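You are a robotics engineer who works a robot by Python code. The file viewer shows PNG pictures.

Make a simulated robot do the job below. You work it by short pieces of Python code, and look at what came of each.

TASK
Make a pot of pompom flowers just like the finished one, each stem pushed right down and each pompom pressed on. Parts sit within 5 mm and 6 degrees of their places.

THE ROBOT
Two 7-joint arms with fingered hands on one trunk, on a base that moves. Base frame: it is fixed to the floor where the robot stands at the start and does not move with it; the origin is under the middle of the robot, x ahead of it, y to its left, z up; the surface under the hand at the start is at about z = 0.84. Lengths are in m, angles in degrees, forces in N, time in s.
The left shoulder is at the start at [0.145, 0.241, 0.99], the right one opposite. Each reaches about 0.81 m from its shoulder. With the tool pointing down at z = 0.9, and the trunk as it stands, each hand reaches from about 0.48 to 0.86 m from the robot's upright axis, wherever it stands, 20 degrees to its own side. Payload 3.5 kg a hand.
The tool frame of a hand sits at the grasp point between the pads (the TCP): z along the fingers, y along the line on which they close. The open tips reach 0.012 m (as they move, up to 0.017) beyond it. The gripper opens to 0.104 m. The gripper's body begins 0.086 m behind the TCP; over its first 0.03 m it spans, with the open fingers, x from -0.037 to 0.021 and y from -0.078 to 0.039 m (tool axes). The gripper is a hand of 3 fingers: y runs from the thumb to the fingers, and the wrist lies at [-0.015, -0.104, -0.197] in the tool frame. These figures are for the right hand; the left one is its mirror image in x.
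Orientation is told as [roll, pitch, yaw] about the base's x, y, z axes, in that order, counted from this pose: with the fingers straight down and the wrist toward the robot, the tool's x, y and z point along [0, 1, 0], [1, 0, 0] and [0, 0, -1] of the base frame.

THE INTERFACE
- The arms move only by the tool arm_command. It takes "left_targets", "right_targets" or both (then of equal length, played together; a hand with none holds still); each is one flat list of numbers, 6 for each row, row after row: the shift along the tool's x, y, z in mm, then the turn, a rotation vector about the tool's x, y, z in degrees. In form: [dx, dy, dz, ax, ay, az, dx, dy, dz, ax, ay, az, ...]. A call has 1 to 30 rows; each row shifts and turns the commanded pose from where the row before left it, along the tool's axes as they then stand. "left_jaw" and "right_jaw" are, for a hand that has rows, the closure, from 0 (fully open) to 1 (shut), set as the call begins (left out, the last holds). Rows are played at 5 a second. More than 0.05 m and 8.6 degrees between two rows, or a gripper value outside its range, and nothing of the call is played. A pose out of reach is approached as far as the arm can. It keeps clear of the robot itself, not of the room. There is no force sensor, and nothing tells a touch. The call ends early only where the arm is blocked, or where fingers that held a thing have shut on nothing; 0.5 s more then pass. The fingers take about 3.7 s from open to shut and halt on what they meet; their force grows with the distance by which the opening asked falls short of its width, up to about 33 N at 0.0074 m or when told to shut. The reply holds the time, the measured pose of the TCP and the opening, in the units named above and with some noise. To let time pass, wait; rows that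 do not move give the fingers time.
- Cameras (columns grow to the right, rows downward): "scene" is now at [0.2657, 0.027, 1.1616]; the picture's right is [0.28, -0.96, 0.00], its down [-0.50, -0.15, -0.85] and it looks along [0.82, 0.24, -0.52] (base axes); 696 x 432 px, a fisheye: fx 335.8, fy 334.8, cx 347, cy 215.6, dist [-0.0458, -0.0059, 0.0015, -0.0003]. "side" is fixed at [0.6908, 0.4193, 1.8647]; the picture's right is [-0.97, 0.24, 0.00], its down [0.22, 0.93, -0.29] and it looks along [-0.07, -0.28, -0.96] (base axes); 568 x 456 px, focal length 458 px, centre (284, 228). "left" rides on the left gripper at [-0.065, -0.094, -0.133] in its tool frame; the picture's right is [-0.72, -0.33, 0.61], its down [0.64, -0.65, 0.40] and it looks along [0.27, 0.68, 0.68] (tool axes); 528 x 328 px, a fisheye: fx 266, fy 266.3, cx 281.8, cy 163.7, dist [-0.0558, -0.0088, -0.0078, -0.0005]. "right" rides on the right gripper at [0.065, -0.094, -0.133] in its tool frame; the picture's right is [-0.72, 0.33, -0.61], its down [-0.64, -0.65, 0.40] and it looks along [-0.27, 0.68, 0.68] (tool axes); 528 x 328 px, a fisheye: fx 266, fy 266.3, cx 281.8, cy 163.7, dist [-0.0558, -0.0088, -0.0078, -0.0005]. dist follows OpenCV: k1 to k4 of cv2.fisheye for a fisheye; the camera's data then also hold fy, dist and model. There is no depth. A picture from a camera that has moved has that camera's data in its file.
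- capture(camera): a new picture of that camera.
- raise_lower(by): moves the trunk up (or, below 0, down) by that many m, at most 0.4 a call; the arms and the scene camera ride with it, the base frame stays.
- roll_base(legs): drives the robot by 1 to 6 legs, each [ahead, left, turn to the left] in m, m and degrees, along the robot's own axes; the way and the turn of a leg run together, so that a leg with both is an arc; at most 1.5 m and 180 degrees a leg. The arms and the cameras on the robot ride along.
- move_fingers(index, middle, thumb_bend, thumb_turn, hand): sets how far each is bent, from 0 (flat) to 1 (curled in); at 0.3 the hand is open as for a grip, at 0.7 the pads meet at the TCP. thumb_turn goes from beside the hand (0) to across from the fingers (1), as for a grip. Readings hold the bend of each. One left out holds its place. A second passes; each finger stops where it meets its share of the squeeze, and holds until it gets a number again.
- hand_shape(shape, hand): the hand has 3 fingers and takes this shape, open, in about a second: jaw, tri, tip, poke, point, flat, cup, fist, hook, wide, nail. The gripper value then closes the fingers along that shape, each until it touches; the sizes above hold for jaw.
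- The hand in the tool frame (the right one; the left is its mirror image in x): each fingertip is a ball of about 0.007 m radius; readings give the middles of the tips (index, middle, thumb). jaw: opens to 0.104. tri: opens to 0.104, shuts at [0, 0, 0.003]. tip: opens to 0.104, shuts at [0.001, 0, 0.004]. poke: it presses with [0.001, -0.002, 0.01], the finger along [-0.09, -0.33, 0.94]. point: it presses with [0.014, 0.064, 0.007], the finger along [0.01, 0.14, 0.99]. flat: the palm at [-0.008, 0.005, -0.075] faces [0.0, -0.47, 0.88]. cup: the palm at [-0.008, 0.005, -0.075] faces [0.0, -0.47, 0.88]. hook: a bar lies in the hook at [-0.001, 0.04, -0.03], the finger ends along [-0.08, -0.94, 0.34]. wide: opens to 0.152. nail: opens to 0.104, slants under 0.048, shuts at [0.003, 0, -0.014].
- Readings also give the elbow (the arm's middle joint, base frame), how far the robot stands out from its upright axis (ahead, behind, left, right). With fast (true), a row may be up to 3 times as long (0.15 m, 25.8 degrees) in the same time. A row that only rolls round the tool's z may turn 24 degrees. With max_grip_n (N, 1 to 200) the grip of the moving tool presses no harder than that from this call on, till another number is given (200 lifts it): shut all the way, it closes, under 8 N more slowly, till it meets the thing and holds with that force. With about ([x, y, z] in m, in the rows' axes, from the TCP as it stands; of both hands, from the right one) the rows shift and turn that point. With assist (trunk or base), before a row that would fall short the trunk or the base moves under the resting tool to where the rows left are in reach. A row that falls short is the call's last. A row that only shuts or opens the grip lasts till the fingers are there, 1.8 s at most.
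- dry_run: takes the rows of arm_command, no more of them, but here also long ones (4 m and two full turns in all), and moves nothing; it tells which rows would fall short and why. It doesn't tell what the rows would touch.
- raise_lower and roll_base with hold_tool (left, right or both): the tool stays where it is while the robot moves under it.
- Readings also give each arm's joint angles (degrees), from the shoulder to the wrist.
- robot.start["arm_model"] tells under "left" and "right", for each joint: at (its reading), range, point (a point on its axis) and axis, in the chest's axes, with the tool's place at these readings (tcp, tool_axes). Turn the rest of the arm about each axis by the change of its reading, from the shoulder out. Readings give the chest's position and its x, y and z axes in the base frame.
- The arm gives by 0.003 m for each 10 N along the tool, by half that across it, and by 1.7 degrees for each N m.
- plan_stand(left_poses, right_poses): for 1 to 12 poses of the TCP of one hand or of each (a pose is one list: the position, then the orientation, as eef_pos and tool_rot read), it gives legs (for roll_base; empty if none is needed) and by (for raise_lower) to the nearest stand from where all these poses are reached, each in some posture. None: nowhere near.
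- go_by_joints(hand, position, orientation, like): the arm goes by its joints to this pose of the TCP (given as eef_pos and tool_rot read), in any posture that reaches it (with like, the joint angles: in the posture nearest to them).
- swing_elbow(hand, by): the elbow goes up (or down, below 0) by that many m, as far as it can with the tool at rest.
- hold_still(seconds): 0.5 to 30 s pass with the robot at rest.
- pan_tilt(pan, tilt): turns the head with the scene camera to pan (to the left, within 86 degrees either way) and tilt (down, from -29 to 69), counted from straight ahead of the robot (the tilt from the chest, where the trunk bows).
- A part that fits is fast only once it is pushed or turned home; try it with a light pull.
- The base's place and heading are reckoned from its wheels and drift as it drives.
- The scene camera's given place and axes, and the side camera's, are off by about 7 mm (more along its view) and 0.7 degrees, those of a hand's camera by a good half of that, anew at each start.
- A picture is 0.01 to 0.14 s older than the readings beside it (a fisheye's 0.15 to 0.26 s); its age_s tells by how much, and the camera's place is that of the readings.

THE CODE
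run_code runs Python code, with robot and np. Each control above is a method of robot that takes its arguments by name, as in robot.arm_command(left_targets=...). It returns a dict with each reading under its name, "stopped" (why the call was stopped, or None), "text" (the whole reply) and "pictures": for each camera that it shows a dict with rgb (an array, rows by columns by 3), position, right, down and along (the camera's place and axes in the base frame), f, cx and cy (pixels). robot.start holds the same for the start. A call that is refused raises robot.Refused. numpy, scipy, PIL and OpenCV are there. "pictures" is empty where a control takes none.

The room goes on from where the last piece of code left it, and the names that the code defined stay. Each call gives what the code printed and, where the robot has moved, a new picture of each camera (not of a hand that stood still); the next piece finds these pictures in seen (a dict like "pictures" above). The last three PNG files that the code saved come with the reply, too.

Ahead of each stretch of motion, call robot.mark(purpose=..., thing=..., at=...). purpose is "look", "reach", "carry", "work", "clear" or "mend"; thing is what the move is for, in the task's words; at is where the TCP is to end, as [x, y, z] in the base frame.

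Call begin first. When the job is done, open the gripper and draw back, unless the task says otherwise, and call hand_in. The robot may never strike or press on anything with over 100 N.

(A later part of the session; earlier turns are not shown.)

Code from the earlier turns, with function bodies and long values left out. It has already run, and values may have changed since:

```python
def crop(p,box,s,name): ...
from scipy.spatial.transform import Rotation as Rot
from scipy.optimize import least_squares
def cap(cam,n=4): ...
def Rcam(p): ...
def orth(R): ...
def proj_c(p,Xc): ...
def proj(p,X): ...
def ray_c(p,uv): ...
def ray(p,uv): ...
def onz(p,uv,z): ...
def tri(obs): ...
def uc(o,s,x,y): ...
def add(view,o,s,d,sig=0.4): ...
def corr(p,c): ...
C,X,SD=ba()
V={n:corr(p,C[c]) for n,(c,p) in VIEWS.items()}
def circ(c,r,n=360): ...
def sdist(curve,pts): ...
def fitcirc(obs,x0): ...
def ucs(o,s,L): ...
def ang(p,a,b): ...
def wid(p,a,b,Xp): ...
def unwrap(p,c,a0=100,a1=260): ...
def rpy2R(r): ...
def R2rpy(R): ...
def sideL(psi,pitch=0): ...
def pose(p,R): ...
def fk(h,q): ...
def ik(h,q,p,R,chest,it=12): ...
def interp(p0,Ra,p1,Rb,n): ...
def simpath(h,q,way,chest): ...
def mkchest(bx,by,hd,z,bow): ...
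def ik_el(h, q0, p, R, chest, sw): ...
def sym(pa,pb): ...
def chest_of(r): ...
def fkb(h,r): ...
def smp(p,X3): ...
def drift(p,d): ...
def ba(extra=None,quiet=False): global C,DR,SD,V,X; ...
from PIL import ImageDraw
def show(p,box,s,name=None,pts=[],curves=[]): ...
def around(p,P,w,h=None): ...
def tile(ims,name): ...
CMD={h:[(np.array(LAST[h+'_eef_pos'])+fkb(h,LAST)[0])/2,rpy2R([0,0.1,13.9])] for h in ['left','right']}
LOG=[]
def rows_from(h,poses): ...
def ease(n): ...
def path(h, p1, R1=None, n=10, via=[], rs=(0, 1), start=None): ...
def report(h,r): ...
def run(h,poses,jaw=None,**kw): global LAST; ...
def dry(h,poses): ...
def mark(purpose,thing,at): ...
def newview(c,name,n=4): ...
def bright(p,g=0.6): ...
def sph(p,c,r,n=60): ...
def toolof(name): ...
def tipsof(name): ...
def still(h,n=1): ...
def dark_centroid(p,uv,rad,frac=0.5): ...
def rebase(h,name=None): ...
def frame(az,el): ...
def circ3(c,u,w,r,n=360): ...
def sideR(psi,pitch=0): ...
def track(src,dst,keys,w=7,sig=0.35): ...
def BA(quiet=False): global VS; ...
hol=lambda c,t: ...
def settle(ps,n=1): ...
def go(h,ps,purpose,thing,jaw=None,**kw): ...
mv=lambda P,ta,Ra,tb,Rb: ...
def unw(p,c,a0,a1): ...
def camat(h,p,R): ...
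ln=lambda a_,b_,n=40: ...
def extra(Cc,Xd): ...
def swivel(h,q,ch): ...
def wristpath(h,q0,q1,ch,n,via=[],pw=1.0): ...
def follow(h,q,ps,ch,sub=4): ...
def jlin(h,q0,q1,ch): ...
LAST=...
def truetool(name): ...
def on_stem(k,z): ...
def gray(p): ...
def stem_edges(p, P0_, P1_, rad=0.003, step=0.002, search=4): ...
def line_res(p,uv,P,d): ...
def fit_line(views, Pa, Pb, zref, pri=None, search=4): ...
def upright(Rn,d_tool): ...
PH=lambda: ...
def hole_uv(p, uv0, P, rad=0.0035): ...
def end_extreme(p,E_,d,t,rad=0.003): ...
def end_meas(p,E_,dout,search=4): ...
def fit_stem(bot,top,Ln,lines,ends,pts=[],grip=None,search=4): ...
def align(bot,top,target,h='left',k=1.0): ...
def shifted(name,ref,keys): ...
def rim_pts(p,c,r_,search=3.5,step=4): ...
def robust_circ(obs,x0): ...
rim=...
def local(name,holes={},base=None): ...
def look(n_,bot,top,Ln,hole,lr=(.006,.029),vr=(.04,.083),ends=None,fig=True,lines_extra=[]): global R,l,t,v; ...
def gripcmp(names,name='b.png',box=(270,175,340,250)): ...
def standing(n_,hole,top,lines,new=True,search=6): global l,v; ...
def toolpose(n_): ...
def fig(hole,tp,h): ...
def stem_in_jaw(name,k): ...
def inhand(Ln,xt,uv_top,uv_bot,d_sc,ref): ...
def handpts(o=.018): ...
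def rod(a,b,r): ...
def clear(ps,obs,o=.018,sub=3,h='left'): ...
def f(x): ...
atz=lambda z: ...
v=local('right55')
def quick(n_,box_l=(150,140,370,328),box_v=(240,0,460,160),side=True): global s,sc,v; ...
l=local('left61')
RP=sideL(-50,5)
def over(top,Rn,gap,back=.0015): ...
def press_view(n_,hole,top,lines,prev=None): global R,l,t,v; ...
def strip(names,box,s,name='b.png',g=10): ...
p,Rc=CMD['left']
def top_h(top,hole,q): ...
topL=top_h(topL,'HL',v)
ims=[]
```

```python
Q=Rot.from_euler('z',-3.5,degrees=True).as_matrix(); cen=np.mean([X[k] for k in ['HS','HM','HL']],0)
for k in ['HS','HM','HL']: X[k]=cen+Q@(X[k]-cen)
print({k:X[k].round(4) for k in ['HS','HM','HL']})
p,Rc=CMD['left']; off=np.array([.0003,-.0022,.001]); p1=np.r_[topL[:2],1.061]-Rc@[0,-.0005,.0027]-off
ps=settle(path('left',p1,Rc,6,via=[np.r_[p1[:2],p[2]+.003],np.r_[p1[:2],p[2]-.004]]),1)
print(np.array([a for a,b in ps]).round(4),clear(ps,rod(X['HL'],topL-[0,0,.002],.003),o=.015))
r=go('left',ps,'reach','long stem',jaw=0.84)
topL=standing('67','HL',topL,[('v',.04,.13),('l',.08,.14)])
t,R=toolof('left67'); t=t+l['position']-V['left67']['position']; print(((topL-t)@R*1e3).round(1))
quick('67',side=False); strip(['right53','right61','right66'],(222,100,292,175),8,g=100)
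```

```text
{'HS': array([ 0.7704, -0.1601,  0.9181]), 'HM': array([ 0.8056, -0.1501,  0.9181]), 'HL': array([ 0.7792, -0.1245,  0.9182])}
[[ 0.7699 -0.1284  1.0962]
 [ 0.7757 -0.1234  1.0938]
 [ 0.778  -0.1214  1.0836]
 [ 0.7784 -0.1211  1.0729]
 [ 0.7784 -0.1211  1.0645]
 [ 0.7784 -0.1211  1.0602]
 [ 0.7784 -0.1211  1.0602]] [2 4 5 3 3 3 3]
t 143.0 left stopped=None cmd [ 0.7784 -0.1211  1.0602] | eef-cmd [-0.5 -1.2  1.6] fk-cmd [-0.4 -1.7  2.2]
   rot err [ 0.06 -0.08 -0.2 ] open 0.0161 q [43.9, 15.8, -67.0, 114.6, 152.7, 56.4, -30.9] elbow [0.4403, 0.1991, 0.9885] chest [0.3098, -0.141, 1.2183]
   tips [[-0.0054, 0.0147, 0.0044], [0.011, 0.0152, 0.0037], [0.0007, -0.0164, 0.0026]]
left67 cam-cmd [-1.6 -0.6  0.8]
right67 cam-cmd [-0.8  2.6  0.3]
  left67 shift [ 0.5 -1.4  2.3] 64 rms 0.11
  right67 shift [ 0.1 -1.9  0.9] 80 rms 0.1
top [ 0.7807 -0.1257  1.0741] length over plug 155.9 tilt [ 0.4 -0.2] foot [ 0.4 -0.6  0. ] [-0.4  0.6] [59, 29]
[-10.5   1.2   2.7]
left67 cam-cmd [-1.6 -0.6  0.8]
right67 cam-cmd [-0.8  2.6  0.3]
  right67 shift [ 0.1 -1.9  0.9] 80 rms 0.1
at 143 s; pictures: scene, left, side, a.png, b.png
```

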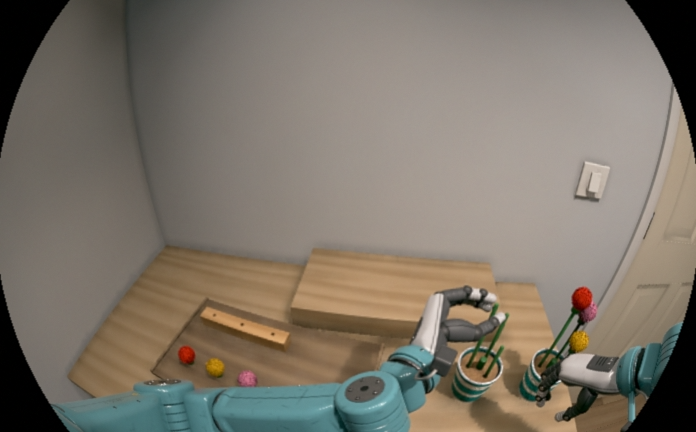

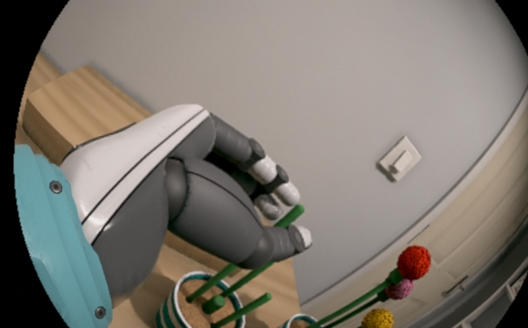

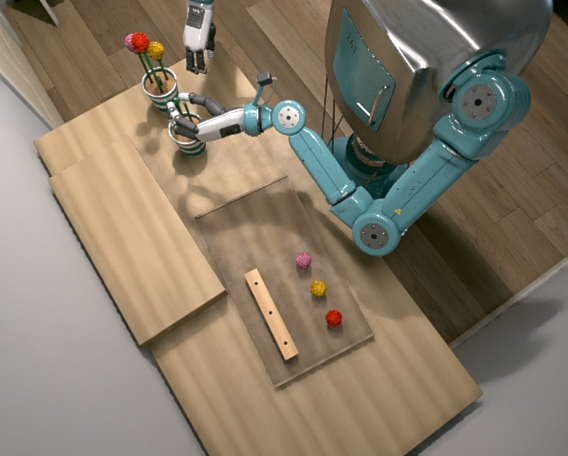

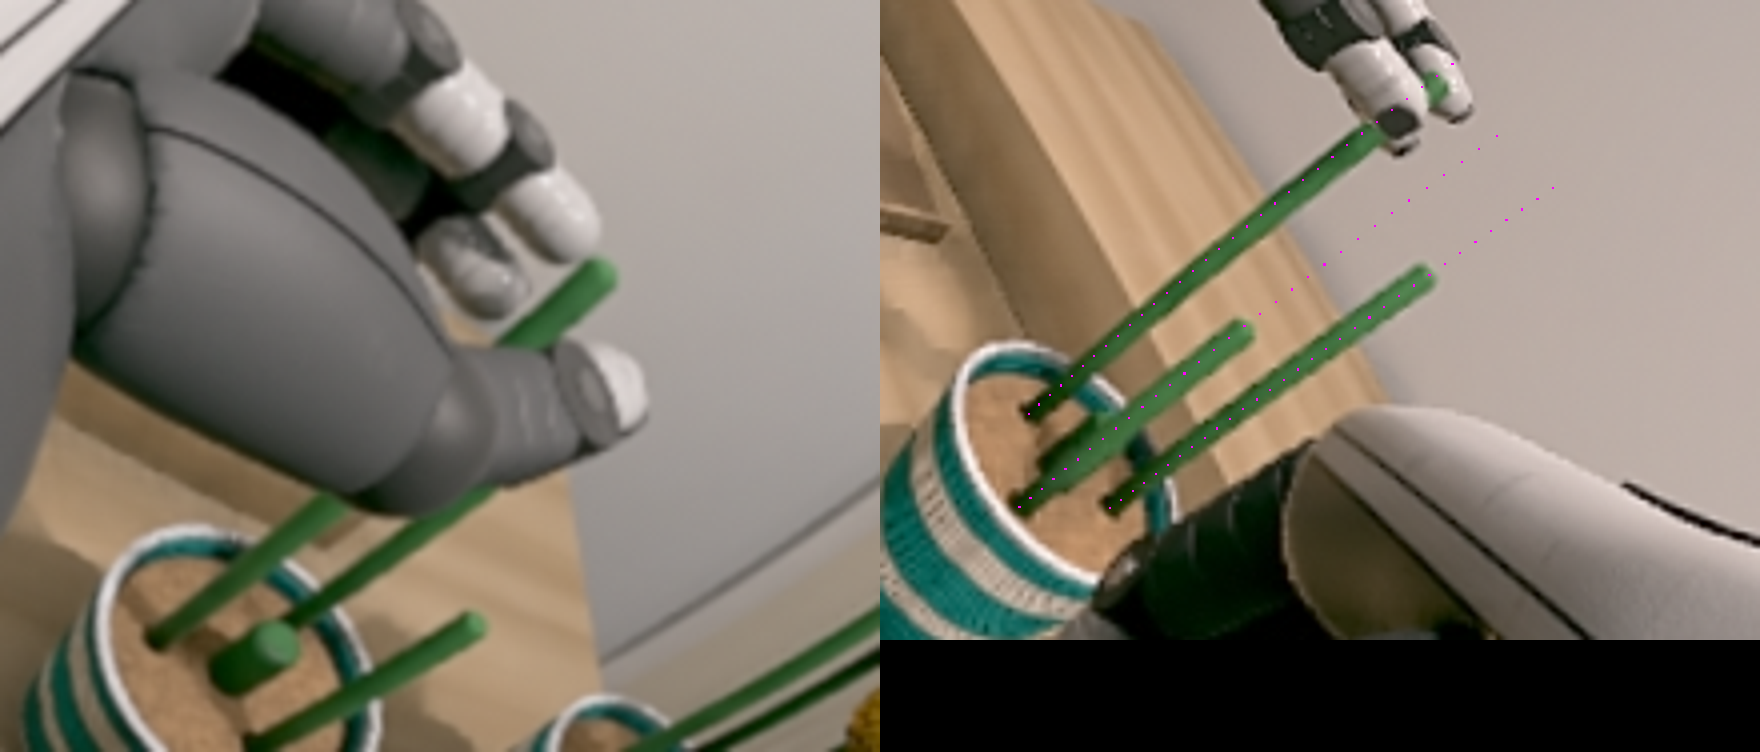

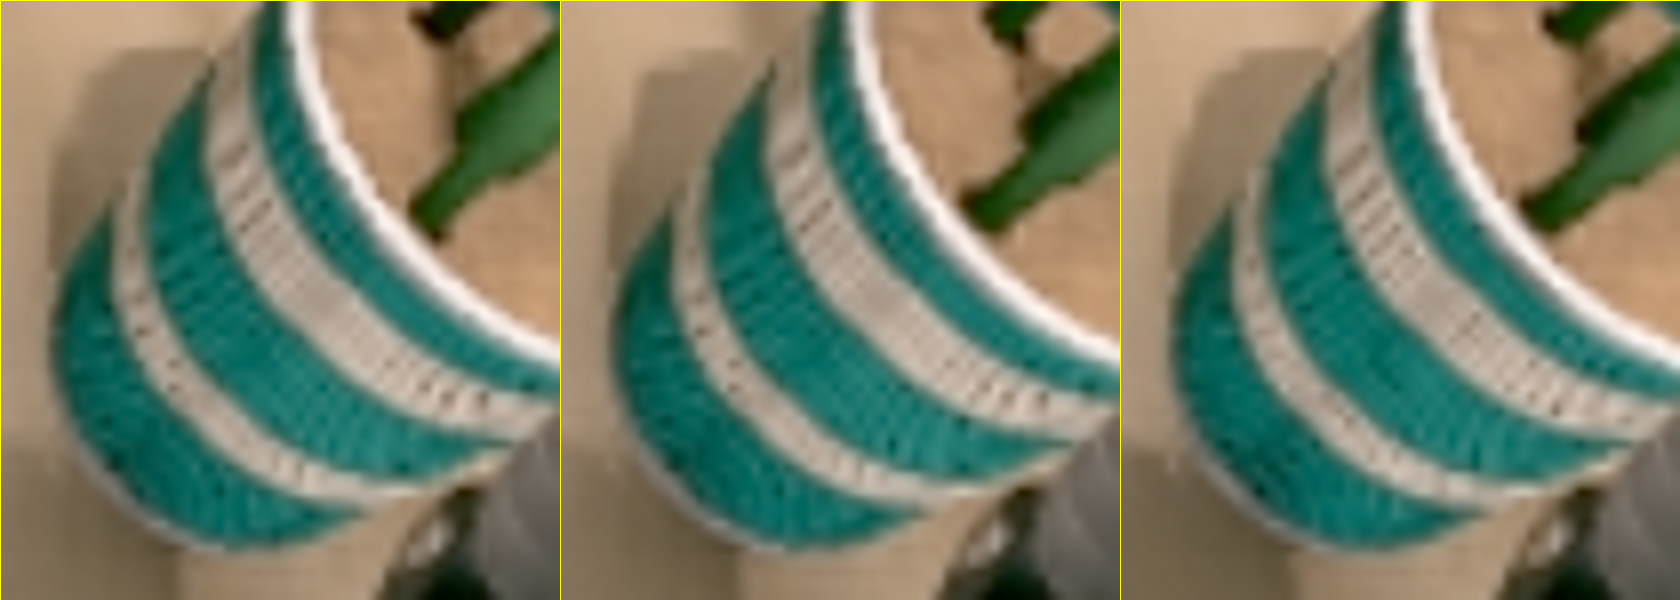

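```python
p,Rc=CMD['left']
r=go('left',settle([(p+Rc@[0,.001,.0003],Rc)],1),'work','long stem',jaw=1.0,max_grip_n=4)
newview('left','left68'); newview('right','right68')
print(LAST['left_fingertips'])
if LAST['left_opening']>0.004:
    r=go('left',still('left',1),'work','long stem'); newview('left','left68'); newview('right','right68')
p,Rc=CMD['left']
r=go('left',settle(path('left',p+[0,0,.005],Rc,3),1),'work','long stem')
newview('left','left69'); newview('right','right69')
strip(['right67','right68','right69'],(222,75,322,175),6,'a.png'); gripcmp(['left67','left68','left69'],'b.png'); strip(['right67','right68','right69'],(345,0,395,50),12,'c.png')
```

```text
t 143.9 left stopped=None cmd [ 0.7794 -0.1207  1.0602] | eef-cmd [-0.5 -0.4  0.8] fk-cmd [-0.2 -0.9  2.4]
   rot err [ 0.06 -0.08 -0.2 ] open 0.0001 q [44.0, 15.9, -66.9, 114.5, 152.8, 56.3, -30.9] elbow [0.4403, 0.1991, 0.9885] chest [0.3098, -0.141, 1.2183]
   tips [[-0.0071, 0.0069, 0.0047], [0.0115, 0.0066, 0.0049], [0.0003, -0.0131, 0.0045]]
left68 cam-cmd [-1.5  0.6 -0.3]
right68 cam-cmd [-0.8  2.6  0.3]
[[-0.0071, 0.0069, 0.0047], [0.0115, 0.0066, 0.0049], [0.0003, -0.0131, 0.0045]]
t 144.8 left stopped=None cmd [ 0.7794 -0.1207  1.0652] | eef-cmd [ 1.2 -1.5  1.5] fk-cmd [ 1.1 -1.   1.2]
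   rot err [ 0.   0.  -0.2] open 0.0004 q [44.5, 15.7, -66.7, 114.6, 153.5, 56.7, -31.3] elbow [0.4441, 0.1991, 0.9859] chest [0.3098, -0.141, 1.2183]
   tips [[-0.0073, 0.0068, 0.0041], [0.0105, 0.0067, 0.0037], [-0.0003, -0.0115, 0.0033]]
left69 cam-cmd [-1.1 -0.5 -0.7]
right69 cam-cmd [-0.8  2.6  0.3]
at 145 s; pictures: scene, left, side, a.png, b.png, c.png
```

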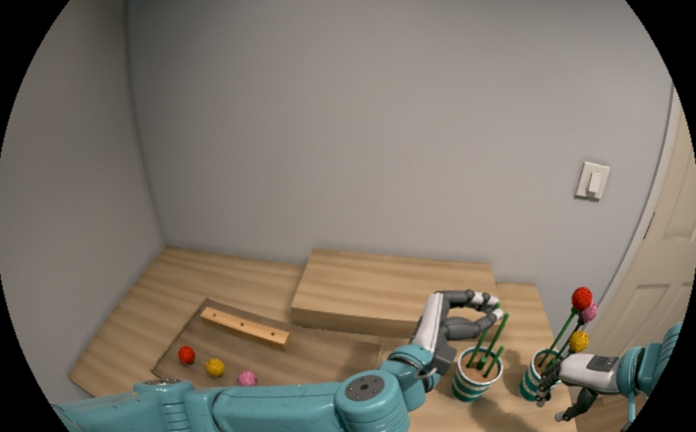

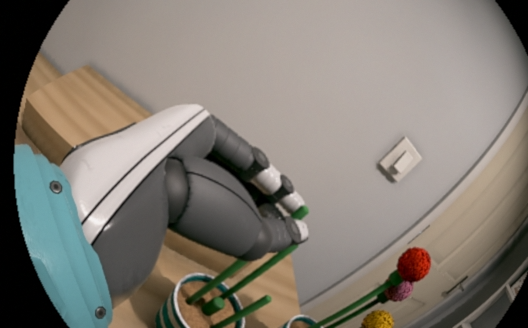

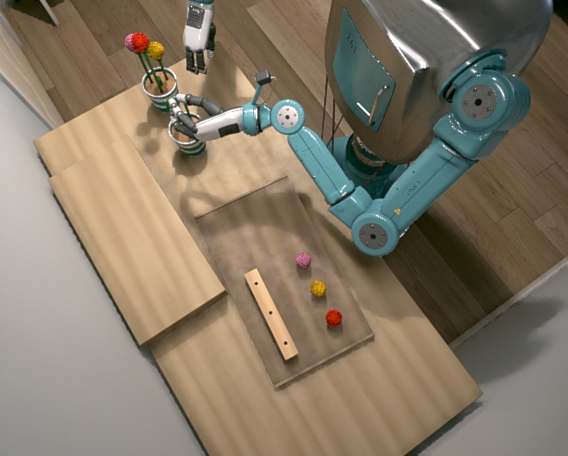

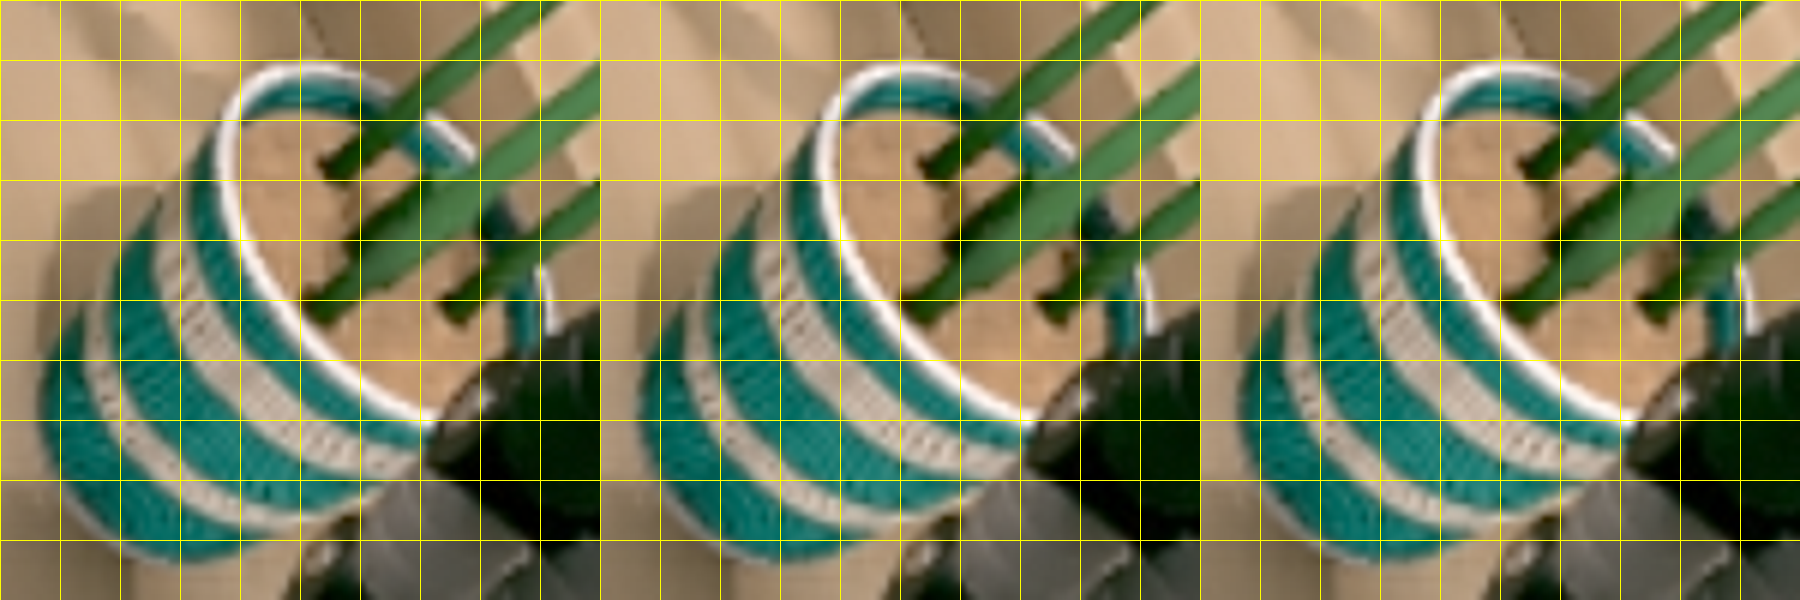

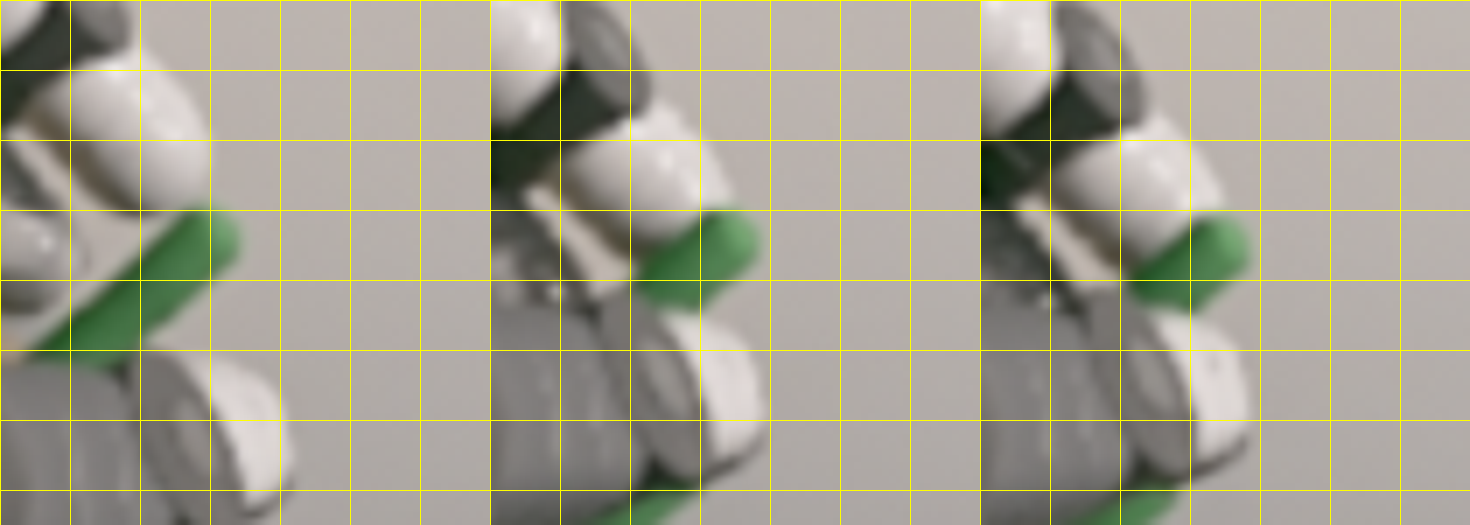

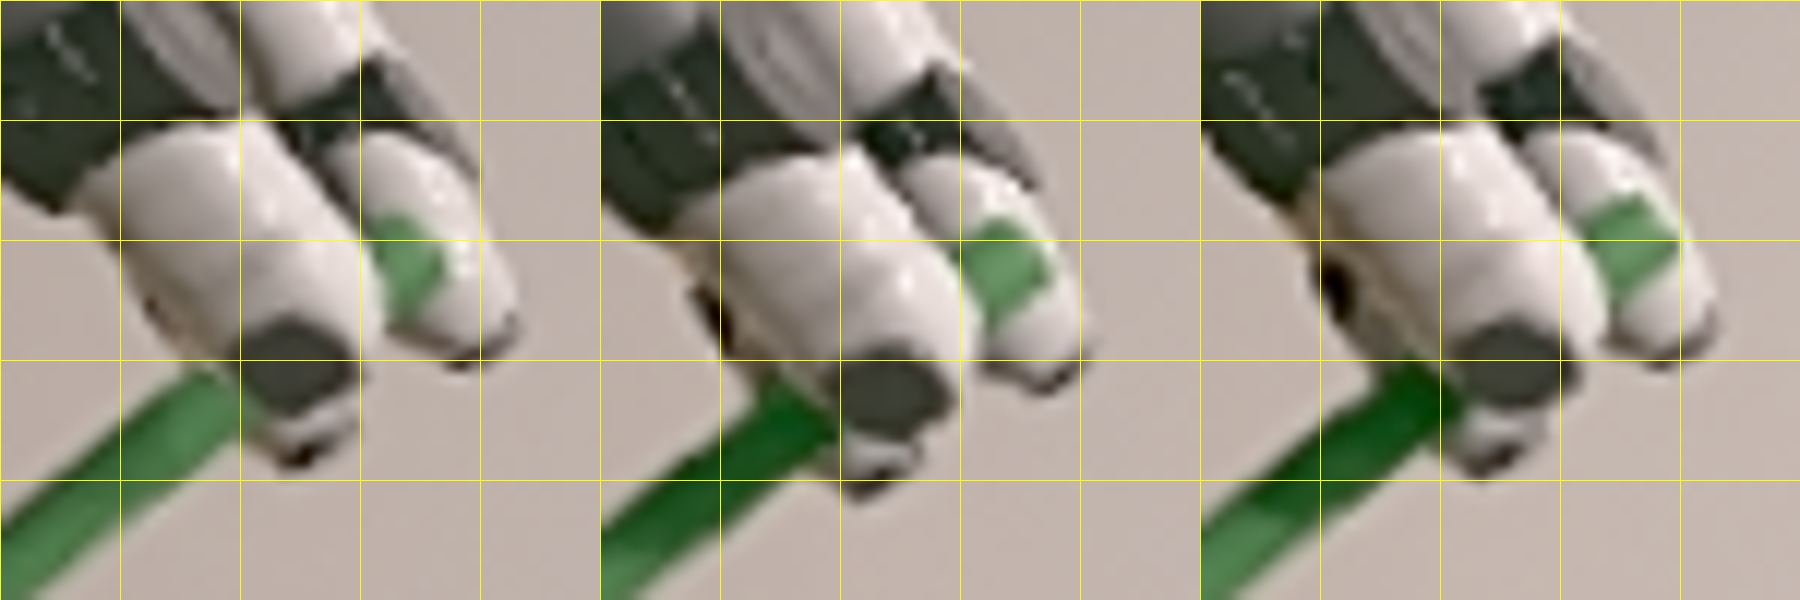

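```python
def jac(h,q,r):
    cR=np.array(r['chest axes']).T; t,Rt,pts,ax=fk(h,q); return cR@np.cross(ax,t-pts).T, cR@ax.T
def defl(h,r0,c1,r1,c0):
    q0=np.array(r0[h+'_joint angles']); q1=np.array(r1[h+'_joint angles']); Jv,Jw=jac(h,q0,r0); J=np.r_[Jv,.3*Jw]
    qt=q0+np.degrees(np.linalg.pinv(J)@np.r_[c1[0]-c0[0],0,0,0])
    print(h,r1['clock'],'dq',(q1-qt).round(2),'\n   torque per 10N',(Jv[2]*10).round(2),'fk-cmd',((fkb(h,r1)[0]-c1[0])*1e3).round(1),'chest d',((np.array(r1['chest position'])-r0['chest position'])*1e3).round(1),'chest rot',np.degrees(Rot.from_matrix(np.array(r1['chest axes']).T@np.array(r0['chest axes'])).as_rotvec()).round(2))
Lg={r['clock']:(h,c,r) for h,c,r in LOG}
for a_,b_ in [(40.9,39.2),(40.9,43.2),(138.1,139.2),(138.1,140.1),(141.5,140.1)]:
    h,c0,r0=Lg[a_]; _,c1,r1=Lg[b_]; defl(h,r0,c1,r1,c0)
r0=robot.start
for h in ['right']:
    Jv,Jw=jac(h,np.array(r0[h+'_joint angles']),r0); print(r0[h+'_tool_rot']); print((Jv*10).round(2)); print(Jw.round(2))
print(robot.start['text'][:1500])
```

```text
right 39.2 dq [ 1.28 -0.02  0.26  0.09  1.35 -0.5  -0.24] 
   torque per 10N [ 4.49 -0.22  3.91  0.54 -0.72  0.63  0.09] fk-cmd [-0.6  0.3 13.1] chest d [-2.2 -1.   2.2] chest rot [ 0.03 -0.11 -0.  ]
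right 43.2 dq [ 0.46 -0.17  0.95 -0.34  1.25 -0.54 -0.81] 
   torque per 10N [ 4.49 -0.22  3.91  0.54 -0.72  0.63  0.09] fk-cmd [0.8 1.8 9.6] chest d [-1.1 -0.2  0.8] chest rot [ 0.01 -0.08 -0.  ]
left 139.2 dq [ 0.13 -0.16  0.11  0.31 -0.28  0.1  -0.03] 
   torque per 10N [ 4.25 -2.63  3.15  3.39 -1.51 -1.15  0.36] fk-cmd [-1.  -1.7  6.6] chest d [ 0.6 -0.1  0.9] chest rot [ 0.   -0.03 -0.  ]
left 140.1 dq [ 0.16 -0.09  0.24  0.37 -0.47 -0.09 -0.07] 
   torque per 10N [ 4.25 -2.63  3.15  3.39 -1.51 -1.15  0.36] fk-cmd [-1.3 -1.   8.6] chest d [ 0.1 -0.1  1. ] chest rot [ 0.01 -0.05 -0.  ]
left 140.1 dq [ 0.26  0.1   0.25  0.31 -0.45 -0.39  0.11] 
   torque per 10N [ 4.26 -2.61  3.16  3.35 -1.51 -1.18  0.36] fk-cmd [-1.3 -1.   8.6] chest d [-1.7 -0.4 -0.7] chest rot [ 0.   -0.06 -0.  ]
[0.0, 0.0, 0.0]
[[-1.18  1.12 -0.92 -1.45 -1.61  0.96  0.12]
 [ 0.   -4.3   0.59  1.06  0.9   1.88  0.35]
 [ 4.19  0.5   2.66 -0.38 -0.79  0.65  0.09]]
[[ 0.    0.41  0.84 -0.53  0.12  0.68  0.6 ]
 [-1.    0.   -0.39 -0.48  0.77 -0.52 -0.  ]
 [ 0.   -0.91  0.38  0.7   0.62  0.51 -0.8 ]]
clock: 0.0
left_eef_pos: [0.4834, 0.3112, 1.1789]
left_tool_rot: [-0.1, 0.0, 0.0]
left_opening: 0.1038
left_shape: jaw
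left_bend: [0.3, 0.3, 0.3, 0.97]
left_fingertips: [[-0.0058, 0.0581, 0.003], [0.0107, 0.0588, 0.0037], [0.0002, -0.0586, 0.0022]]
left_joint angles: [158.5, 51.4, -73.6, 87.1, 96.2, -115.2, 38.0]
left_elbow: [0.2801, 0.458, 1.149]
right_eef_pos: [0.5634, -0.116, 1.1089]
right_tool_rot: [0.0, 0.0, 0.0]
right_opening: 0.1039
right_shape: jaw
right_bend: [0.3, 0.3, 0.3, 0.97]
right_fingertips: [[0.0066, 0.058, 0.0026], [-0.0109, 0.0586, 0.0043], [-0.0007, -0.0593, 0.0021]]
right_joint angles: [134.8, 22.9, -58.7, 87.7, 75.9, -115.2, 58.4]
right_elbow: [0.4012, -0.3343, 1.1222]
trunk travel left (down, up): [-0.091, 0.663]
robot x, y, heading: [-0.0011, 0.0034, -0.1]
stands out: [0.64, 0.24, 0.53, 0.41]
chest position: [0.1271, -0.0004, 0.9971]
chest axes: [[0.9362, 0.0, -0.3515], [0.0, 1.0, 0.0], [0.3515, 0.0, 0.9362]]
head pan, tilt: [16.2, 31.5]
at 145 s; pictures: none, as the robot has not moved
```

```python
p,Rc=CMD['left']
ps=path('left',p+[0,0,.009],Rc,3); ps+=settle(path('left',p+[-.0005,0,-.003],Rc,4,start=ps[-1]),1)
r=go('left',ps,'work','long stem')
topL=standing('70','HL',topL+[0,0,.002],[('v',.04,.13),('l',.08,.14)])
gripcmp(['left69','left70'],'b.png')
r=go('left',still('left',1),'clear','long stem',jaw=0.84)
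topL=standing('71','HL',topL-[0,0,.002],[('v',.04,.13),('l',.08,.14)])
quick('71',side=False)
```

```text
t 146.5 left stopped=None cmd [ 0.7789 -0.1207  1.0622] | eef-cmd [ 0.5 -0.9  1.1] fk-cmd [ 0.4 -1.2  1.5]
   rot err [ 0.06 -0.08 -0.2 ] open 0.0004 q [44.1, 15.8, -66.8, 114.6, 153.1, 56.5, -31.2] elbow [0.4415, 0.1992, 0.9828] chest [0.3098, -0.141, 1.2183]
   tips [[-0.0073, 0.0068, 0.0041], [0.0105, 0.0067, 0.0037], [-0.0003, -0.0115, 0.0033]]
left70 cam-cmd [ 0.1 -1.1 -0.1]
right70 cam-cmd [-0.8  2.6  0.3]
  left70 shift [0.2 0.6 1.5] 61 rms 0.09
  right70 shift [ 0.2 -1.8  0.7] 79 rms 0.1
top [ 0.7797 -0.1262  1.0768] length over plug 158.6 tilt [-0.  -0.5] foot [ 0.5 -0.2  0. ] [-0.4  0.8] [59, 28]
t 148.0 left stopped=None cmd [ 0.7789 -0.1207  1.0622] | eef-cmd [ 0.4 -1.   1.3] fk-cmd [ 0.4 -1.2  1.5]
   rot err [ 0.06 -0.08 -0.2 ] open 0.015 q [44.1, 15.8, -66.8, 114.6, 153.1, 56.5, -31.2] elbow [0.4415, 0.1992, 0.9828] chest [0.3098, -0.141, 1.2183]
   tips [[-0.0067, 0.0155, 0.0043], [0.0109, 0.0142, 0.0037], [-0.0003, -0.0175, 0.003]]
left71 cam-cmd [ 0.1 -1.   0. ]
right71 cam-cmd [-0.8  2.6  0.3]
  left71 shift [ 0.1 -0.3  0.3] 61 rms 0.1
  right71 shift [ 0.1 -1.9  0.8] 80 rms 0.09
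top [ 0.7798 -0.1241  1.0739] length over plug 155.7 tilt [0.1 0.2] foot [ 0.3 -0.2  0. ] [-0.4  0.7] [59, 29]
left71 cam-cmd [ 0.1 -1.   0. ]
right71 cam-cmd [-0.8  2.6  0.3]
  right71 shift [ 0.1 -1.9  0.8] 80 rms 0.09
at 148 s; pictures: scene, left, side, b.png, a.png
```

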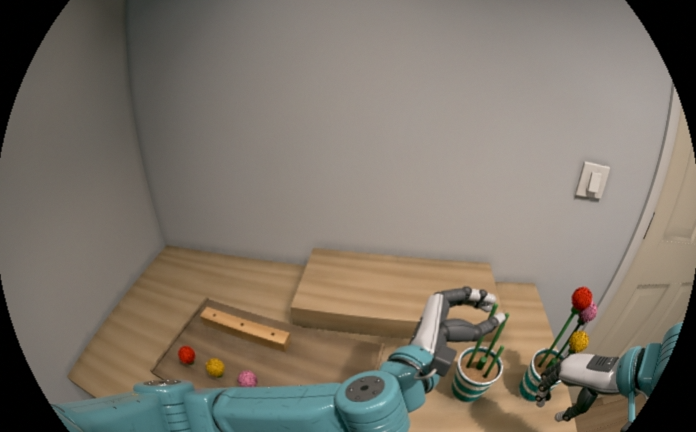

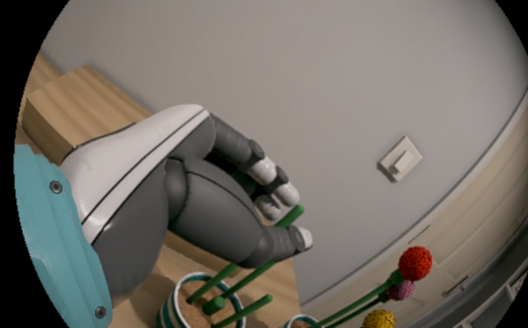

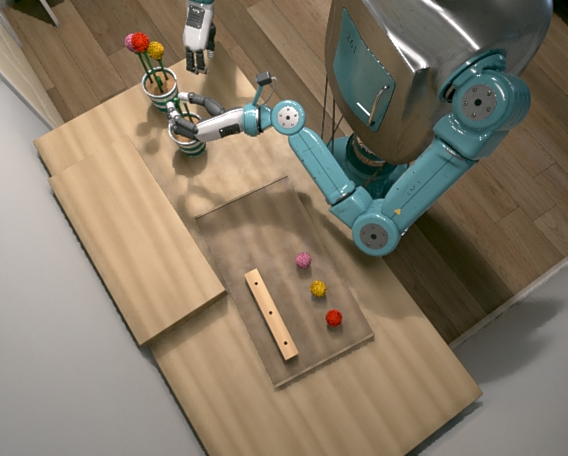

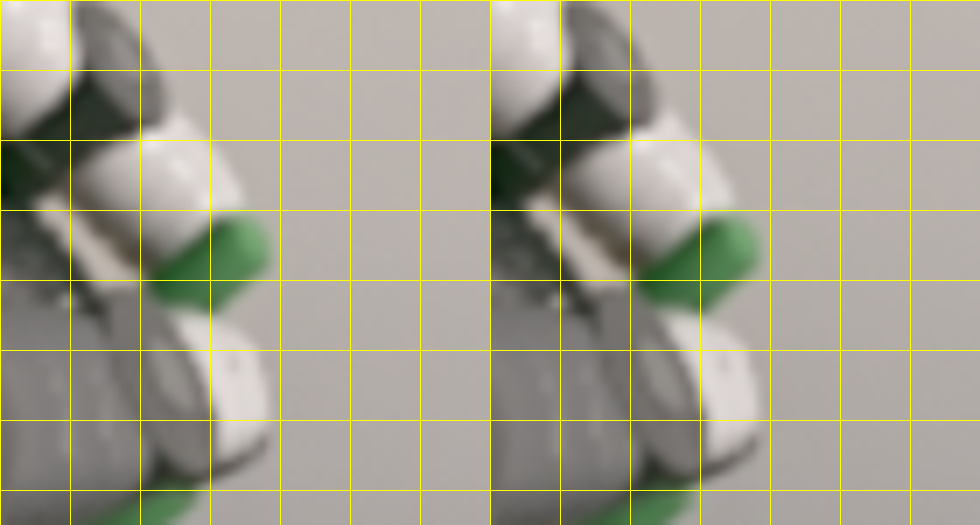

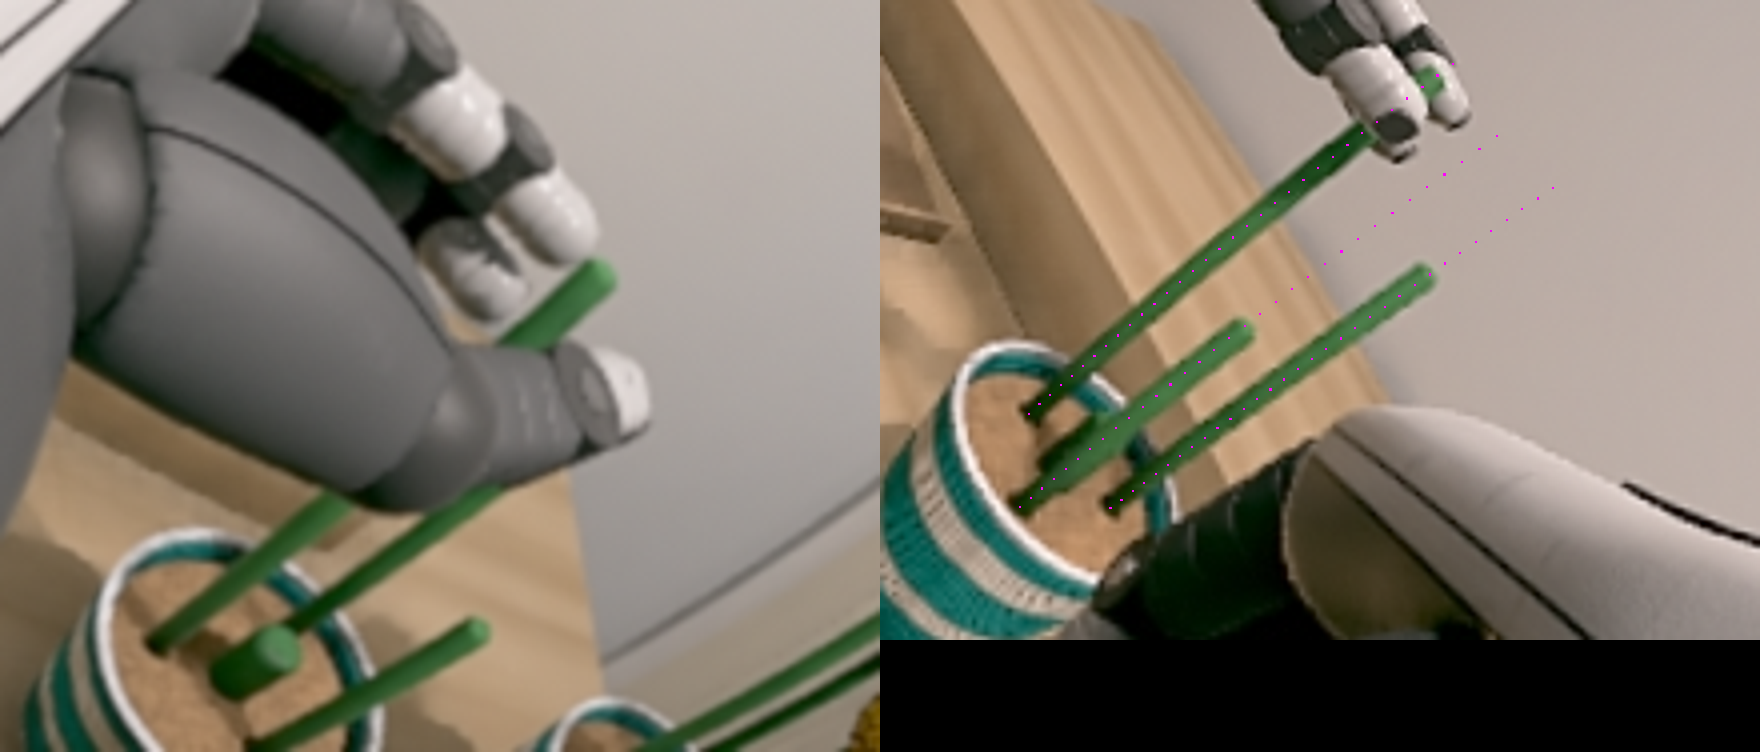

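```python
MT=np.array([.0108,.0148,.0040]); p,Rc=CMD['left']
p1=over(topL,RP,.0008)
ps=settle(path('left',p1,RP,8,via=[p+[0,0,.03],p+[0,0,.052],p1+[0,0,.016],p1+[0,0,.012]]),1)
print(np.array([a for a,b in ps]).round(4)); print(clear(ps,rod(X['HL'],topL-[0,0,.002],.003),o=.015))
r=go('left',ps,'reach','long stem')
topL=press_view('72','HL',topL,[('v',.01,.13),('l',.07,.14)])
```

```text
[[ 0.7789 -0.1207  1.066 ]
 [ 0.7788 -0.1207  1.0731]
 [ 0.7785 -0.121   1.0827]
 [ 0.7774 -0.1219  1.0936]
 [ 0.774  -0.1246  1.1036]
 [ 0.7679 -0.1296  1.1024]
 [ 0.7668 -0.1305  1.0955]
 [ 0.7667 -0.1306  1.0917]
 [ 0.7667 -0.1306  1.0917]]
[ 3  3  3  5  8  8  1 -2 -2]
t 150.1 left stopped=None cmd [ 0.7667 -0.1306  1.0917] | eef-cmd [ 0.1 -0.5  0.9] fk-cmd [ 0.9 -0.5  1.8]
   rot err [ 0.06 -0.08 -0.2 ] open 0.015 q [46.1, 13.9, -66.5, 118.9, 156.2, 62.6, -34.7] elbow [0.4515, 0.1913, 0.9927] chest [0.3098, -0.1409, 1.2183]
   tips [[-0.0067, 0.0155, 0.0043], [0.0109, 0.0142, 0.0037], [0.0, -0.0165, 0.0031]]
left72 cam-cmd [-1.5 -0.2 -0.2]
right72 cam-cmd [-0.8  2.6  0.3]
  left72 shift [ 2.5 -1.2  1. ] 69 rms 0.12
  right72 shift [ 0.2 -1.9  0.7] 80 rms 0.11
top [ 0.7805 -0.1252  1.0739] tilt [ 0.3 -0.1] foot [ 0.4 -0.4  0. ] [80, 34] top rel. middle tip (tool) [ 7.9 -0.3  0.1] hand-cmd [ 1.  -2.   1.2]
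at 150 s; pictures: scene, left, side, a.png
```

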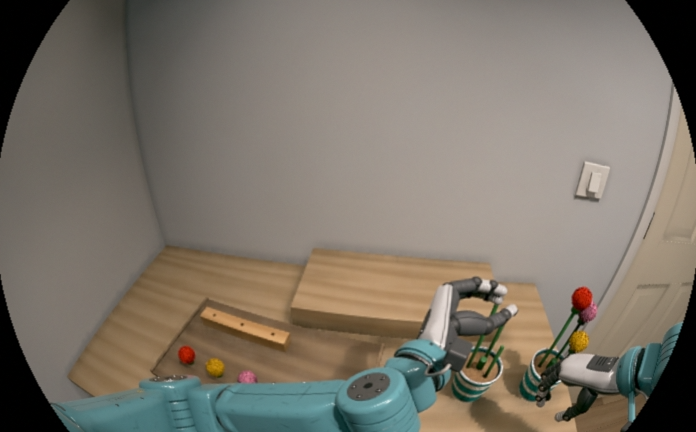

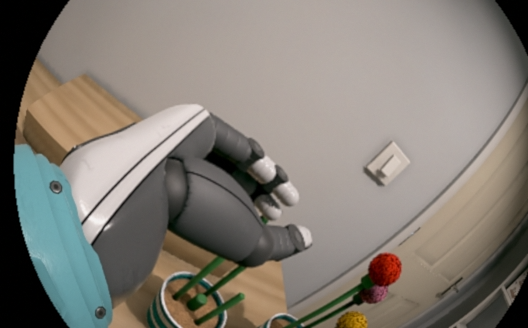

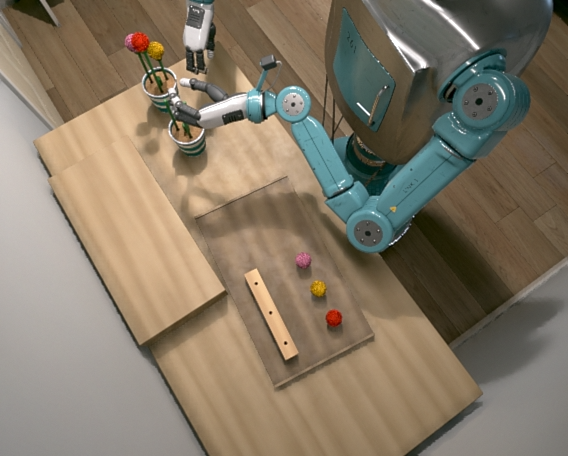

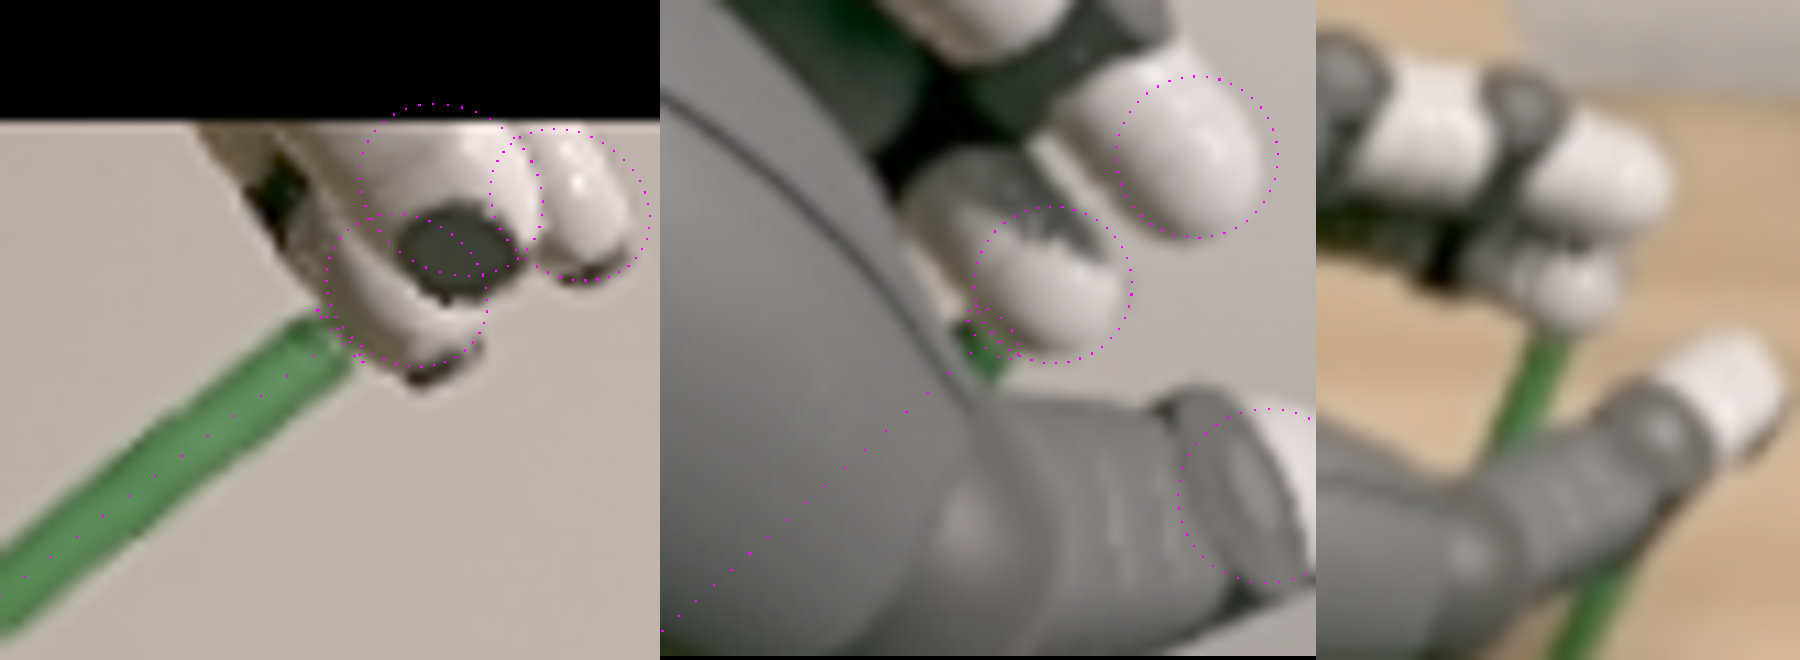

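```python
p,Rc=CMD['left']; p_over=p.copy()
mark('work','long stem',p-[0,0,.002])
r=run('left',settle(path('left',p+[.0018,0,-.019],Rc,6),1))
topL=press_view('73','HL',topL,[('v',.01,.13),('l',.07,.14)])
Lg={r['clock']:(h,c,r) for h,c,r in LOG}; defl('left',LOG[-2][2],LOG[-1][1],LOG[-1][2],LOG[-2][1])
strip(['right72','right65','right73'],(360,0,410,40),12)
```

```text
t 151.9 left stopped=None cmd [ 0.7685 -0.1306  1.0727] | eef-cmd [-1.8 -0.7 13.9] fk-cmd [-2.6 -0.5 15.8]
   rot err [-0.08 -2.41 -0.43] open 0.0155 q [44.7, 14.3, -66.9, 117.4, 152.3, 59.2, -32.8] elbow [0.4474, 0.1899, 0.9875] chest [0.3066, -0.1405, 1.218]
   tips [[-0.0067, 0.0155, 0.0043], [0.0093, 0.0161, 0.0033], [0.0, -0.0165, 0.0031]]
left73 cam-cmd [-5.4  0.6  8.6]
right73 cam-cmd [-1.7  0.9  1.1]
  left73 shift [ 0.9 -1.3  0.3] 58 rms 0.09
  right73 shift [-0.8 -0.6  0.3] 80 rms 0.19
top [ 0.7799 -0.1259  1.0739] tilt [ 0.1 -0.4] foot [ 0.5 -0.4  0. ] [80, 35] top rel. middle tip (tool) [ 3.8 -0.9 -0.1] hand-cmd [-1.6 -2.1 15.6]
left 151.9 dq [ 0.5  -0.16  0.46  0.5  -1.09 -0.6  -0.03] 
   torque per 10N [ 4.27 -2.64  3.12  3.4  -1.49 -1.18  0.36] fk-cmd [-2.6 -0.5 15.8] chest d [-3.2  0.4 -0.3] chest rot [ 0.  -0.1  0. ]
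at 152 s; pictures: scene, left, side, a.png, b.png
```

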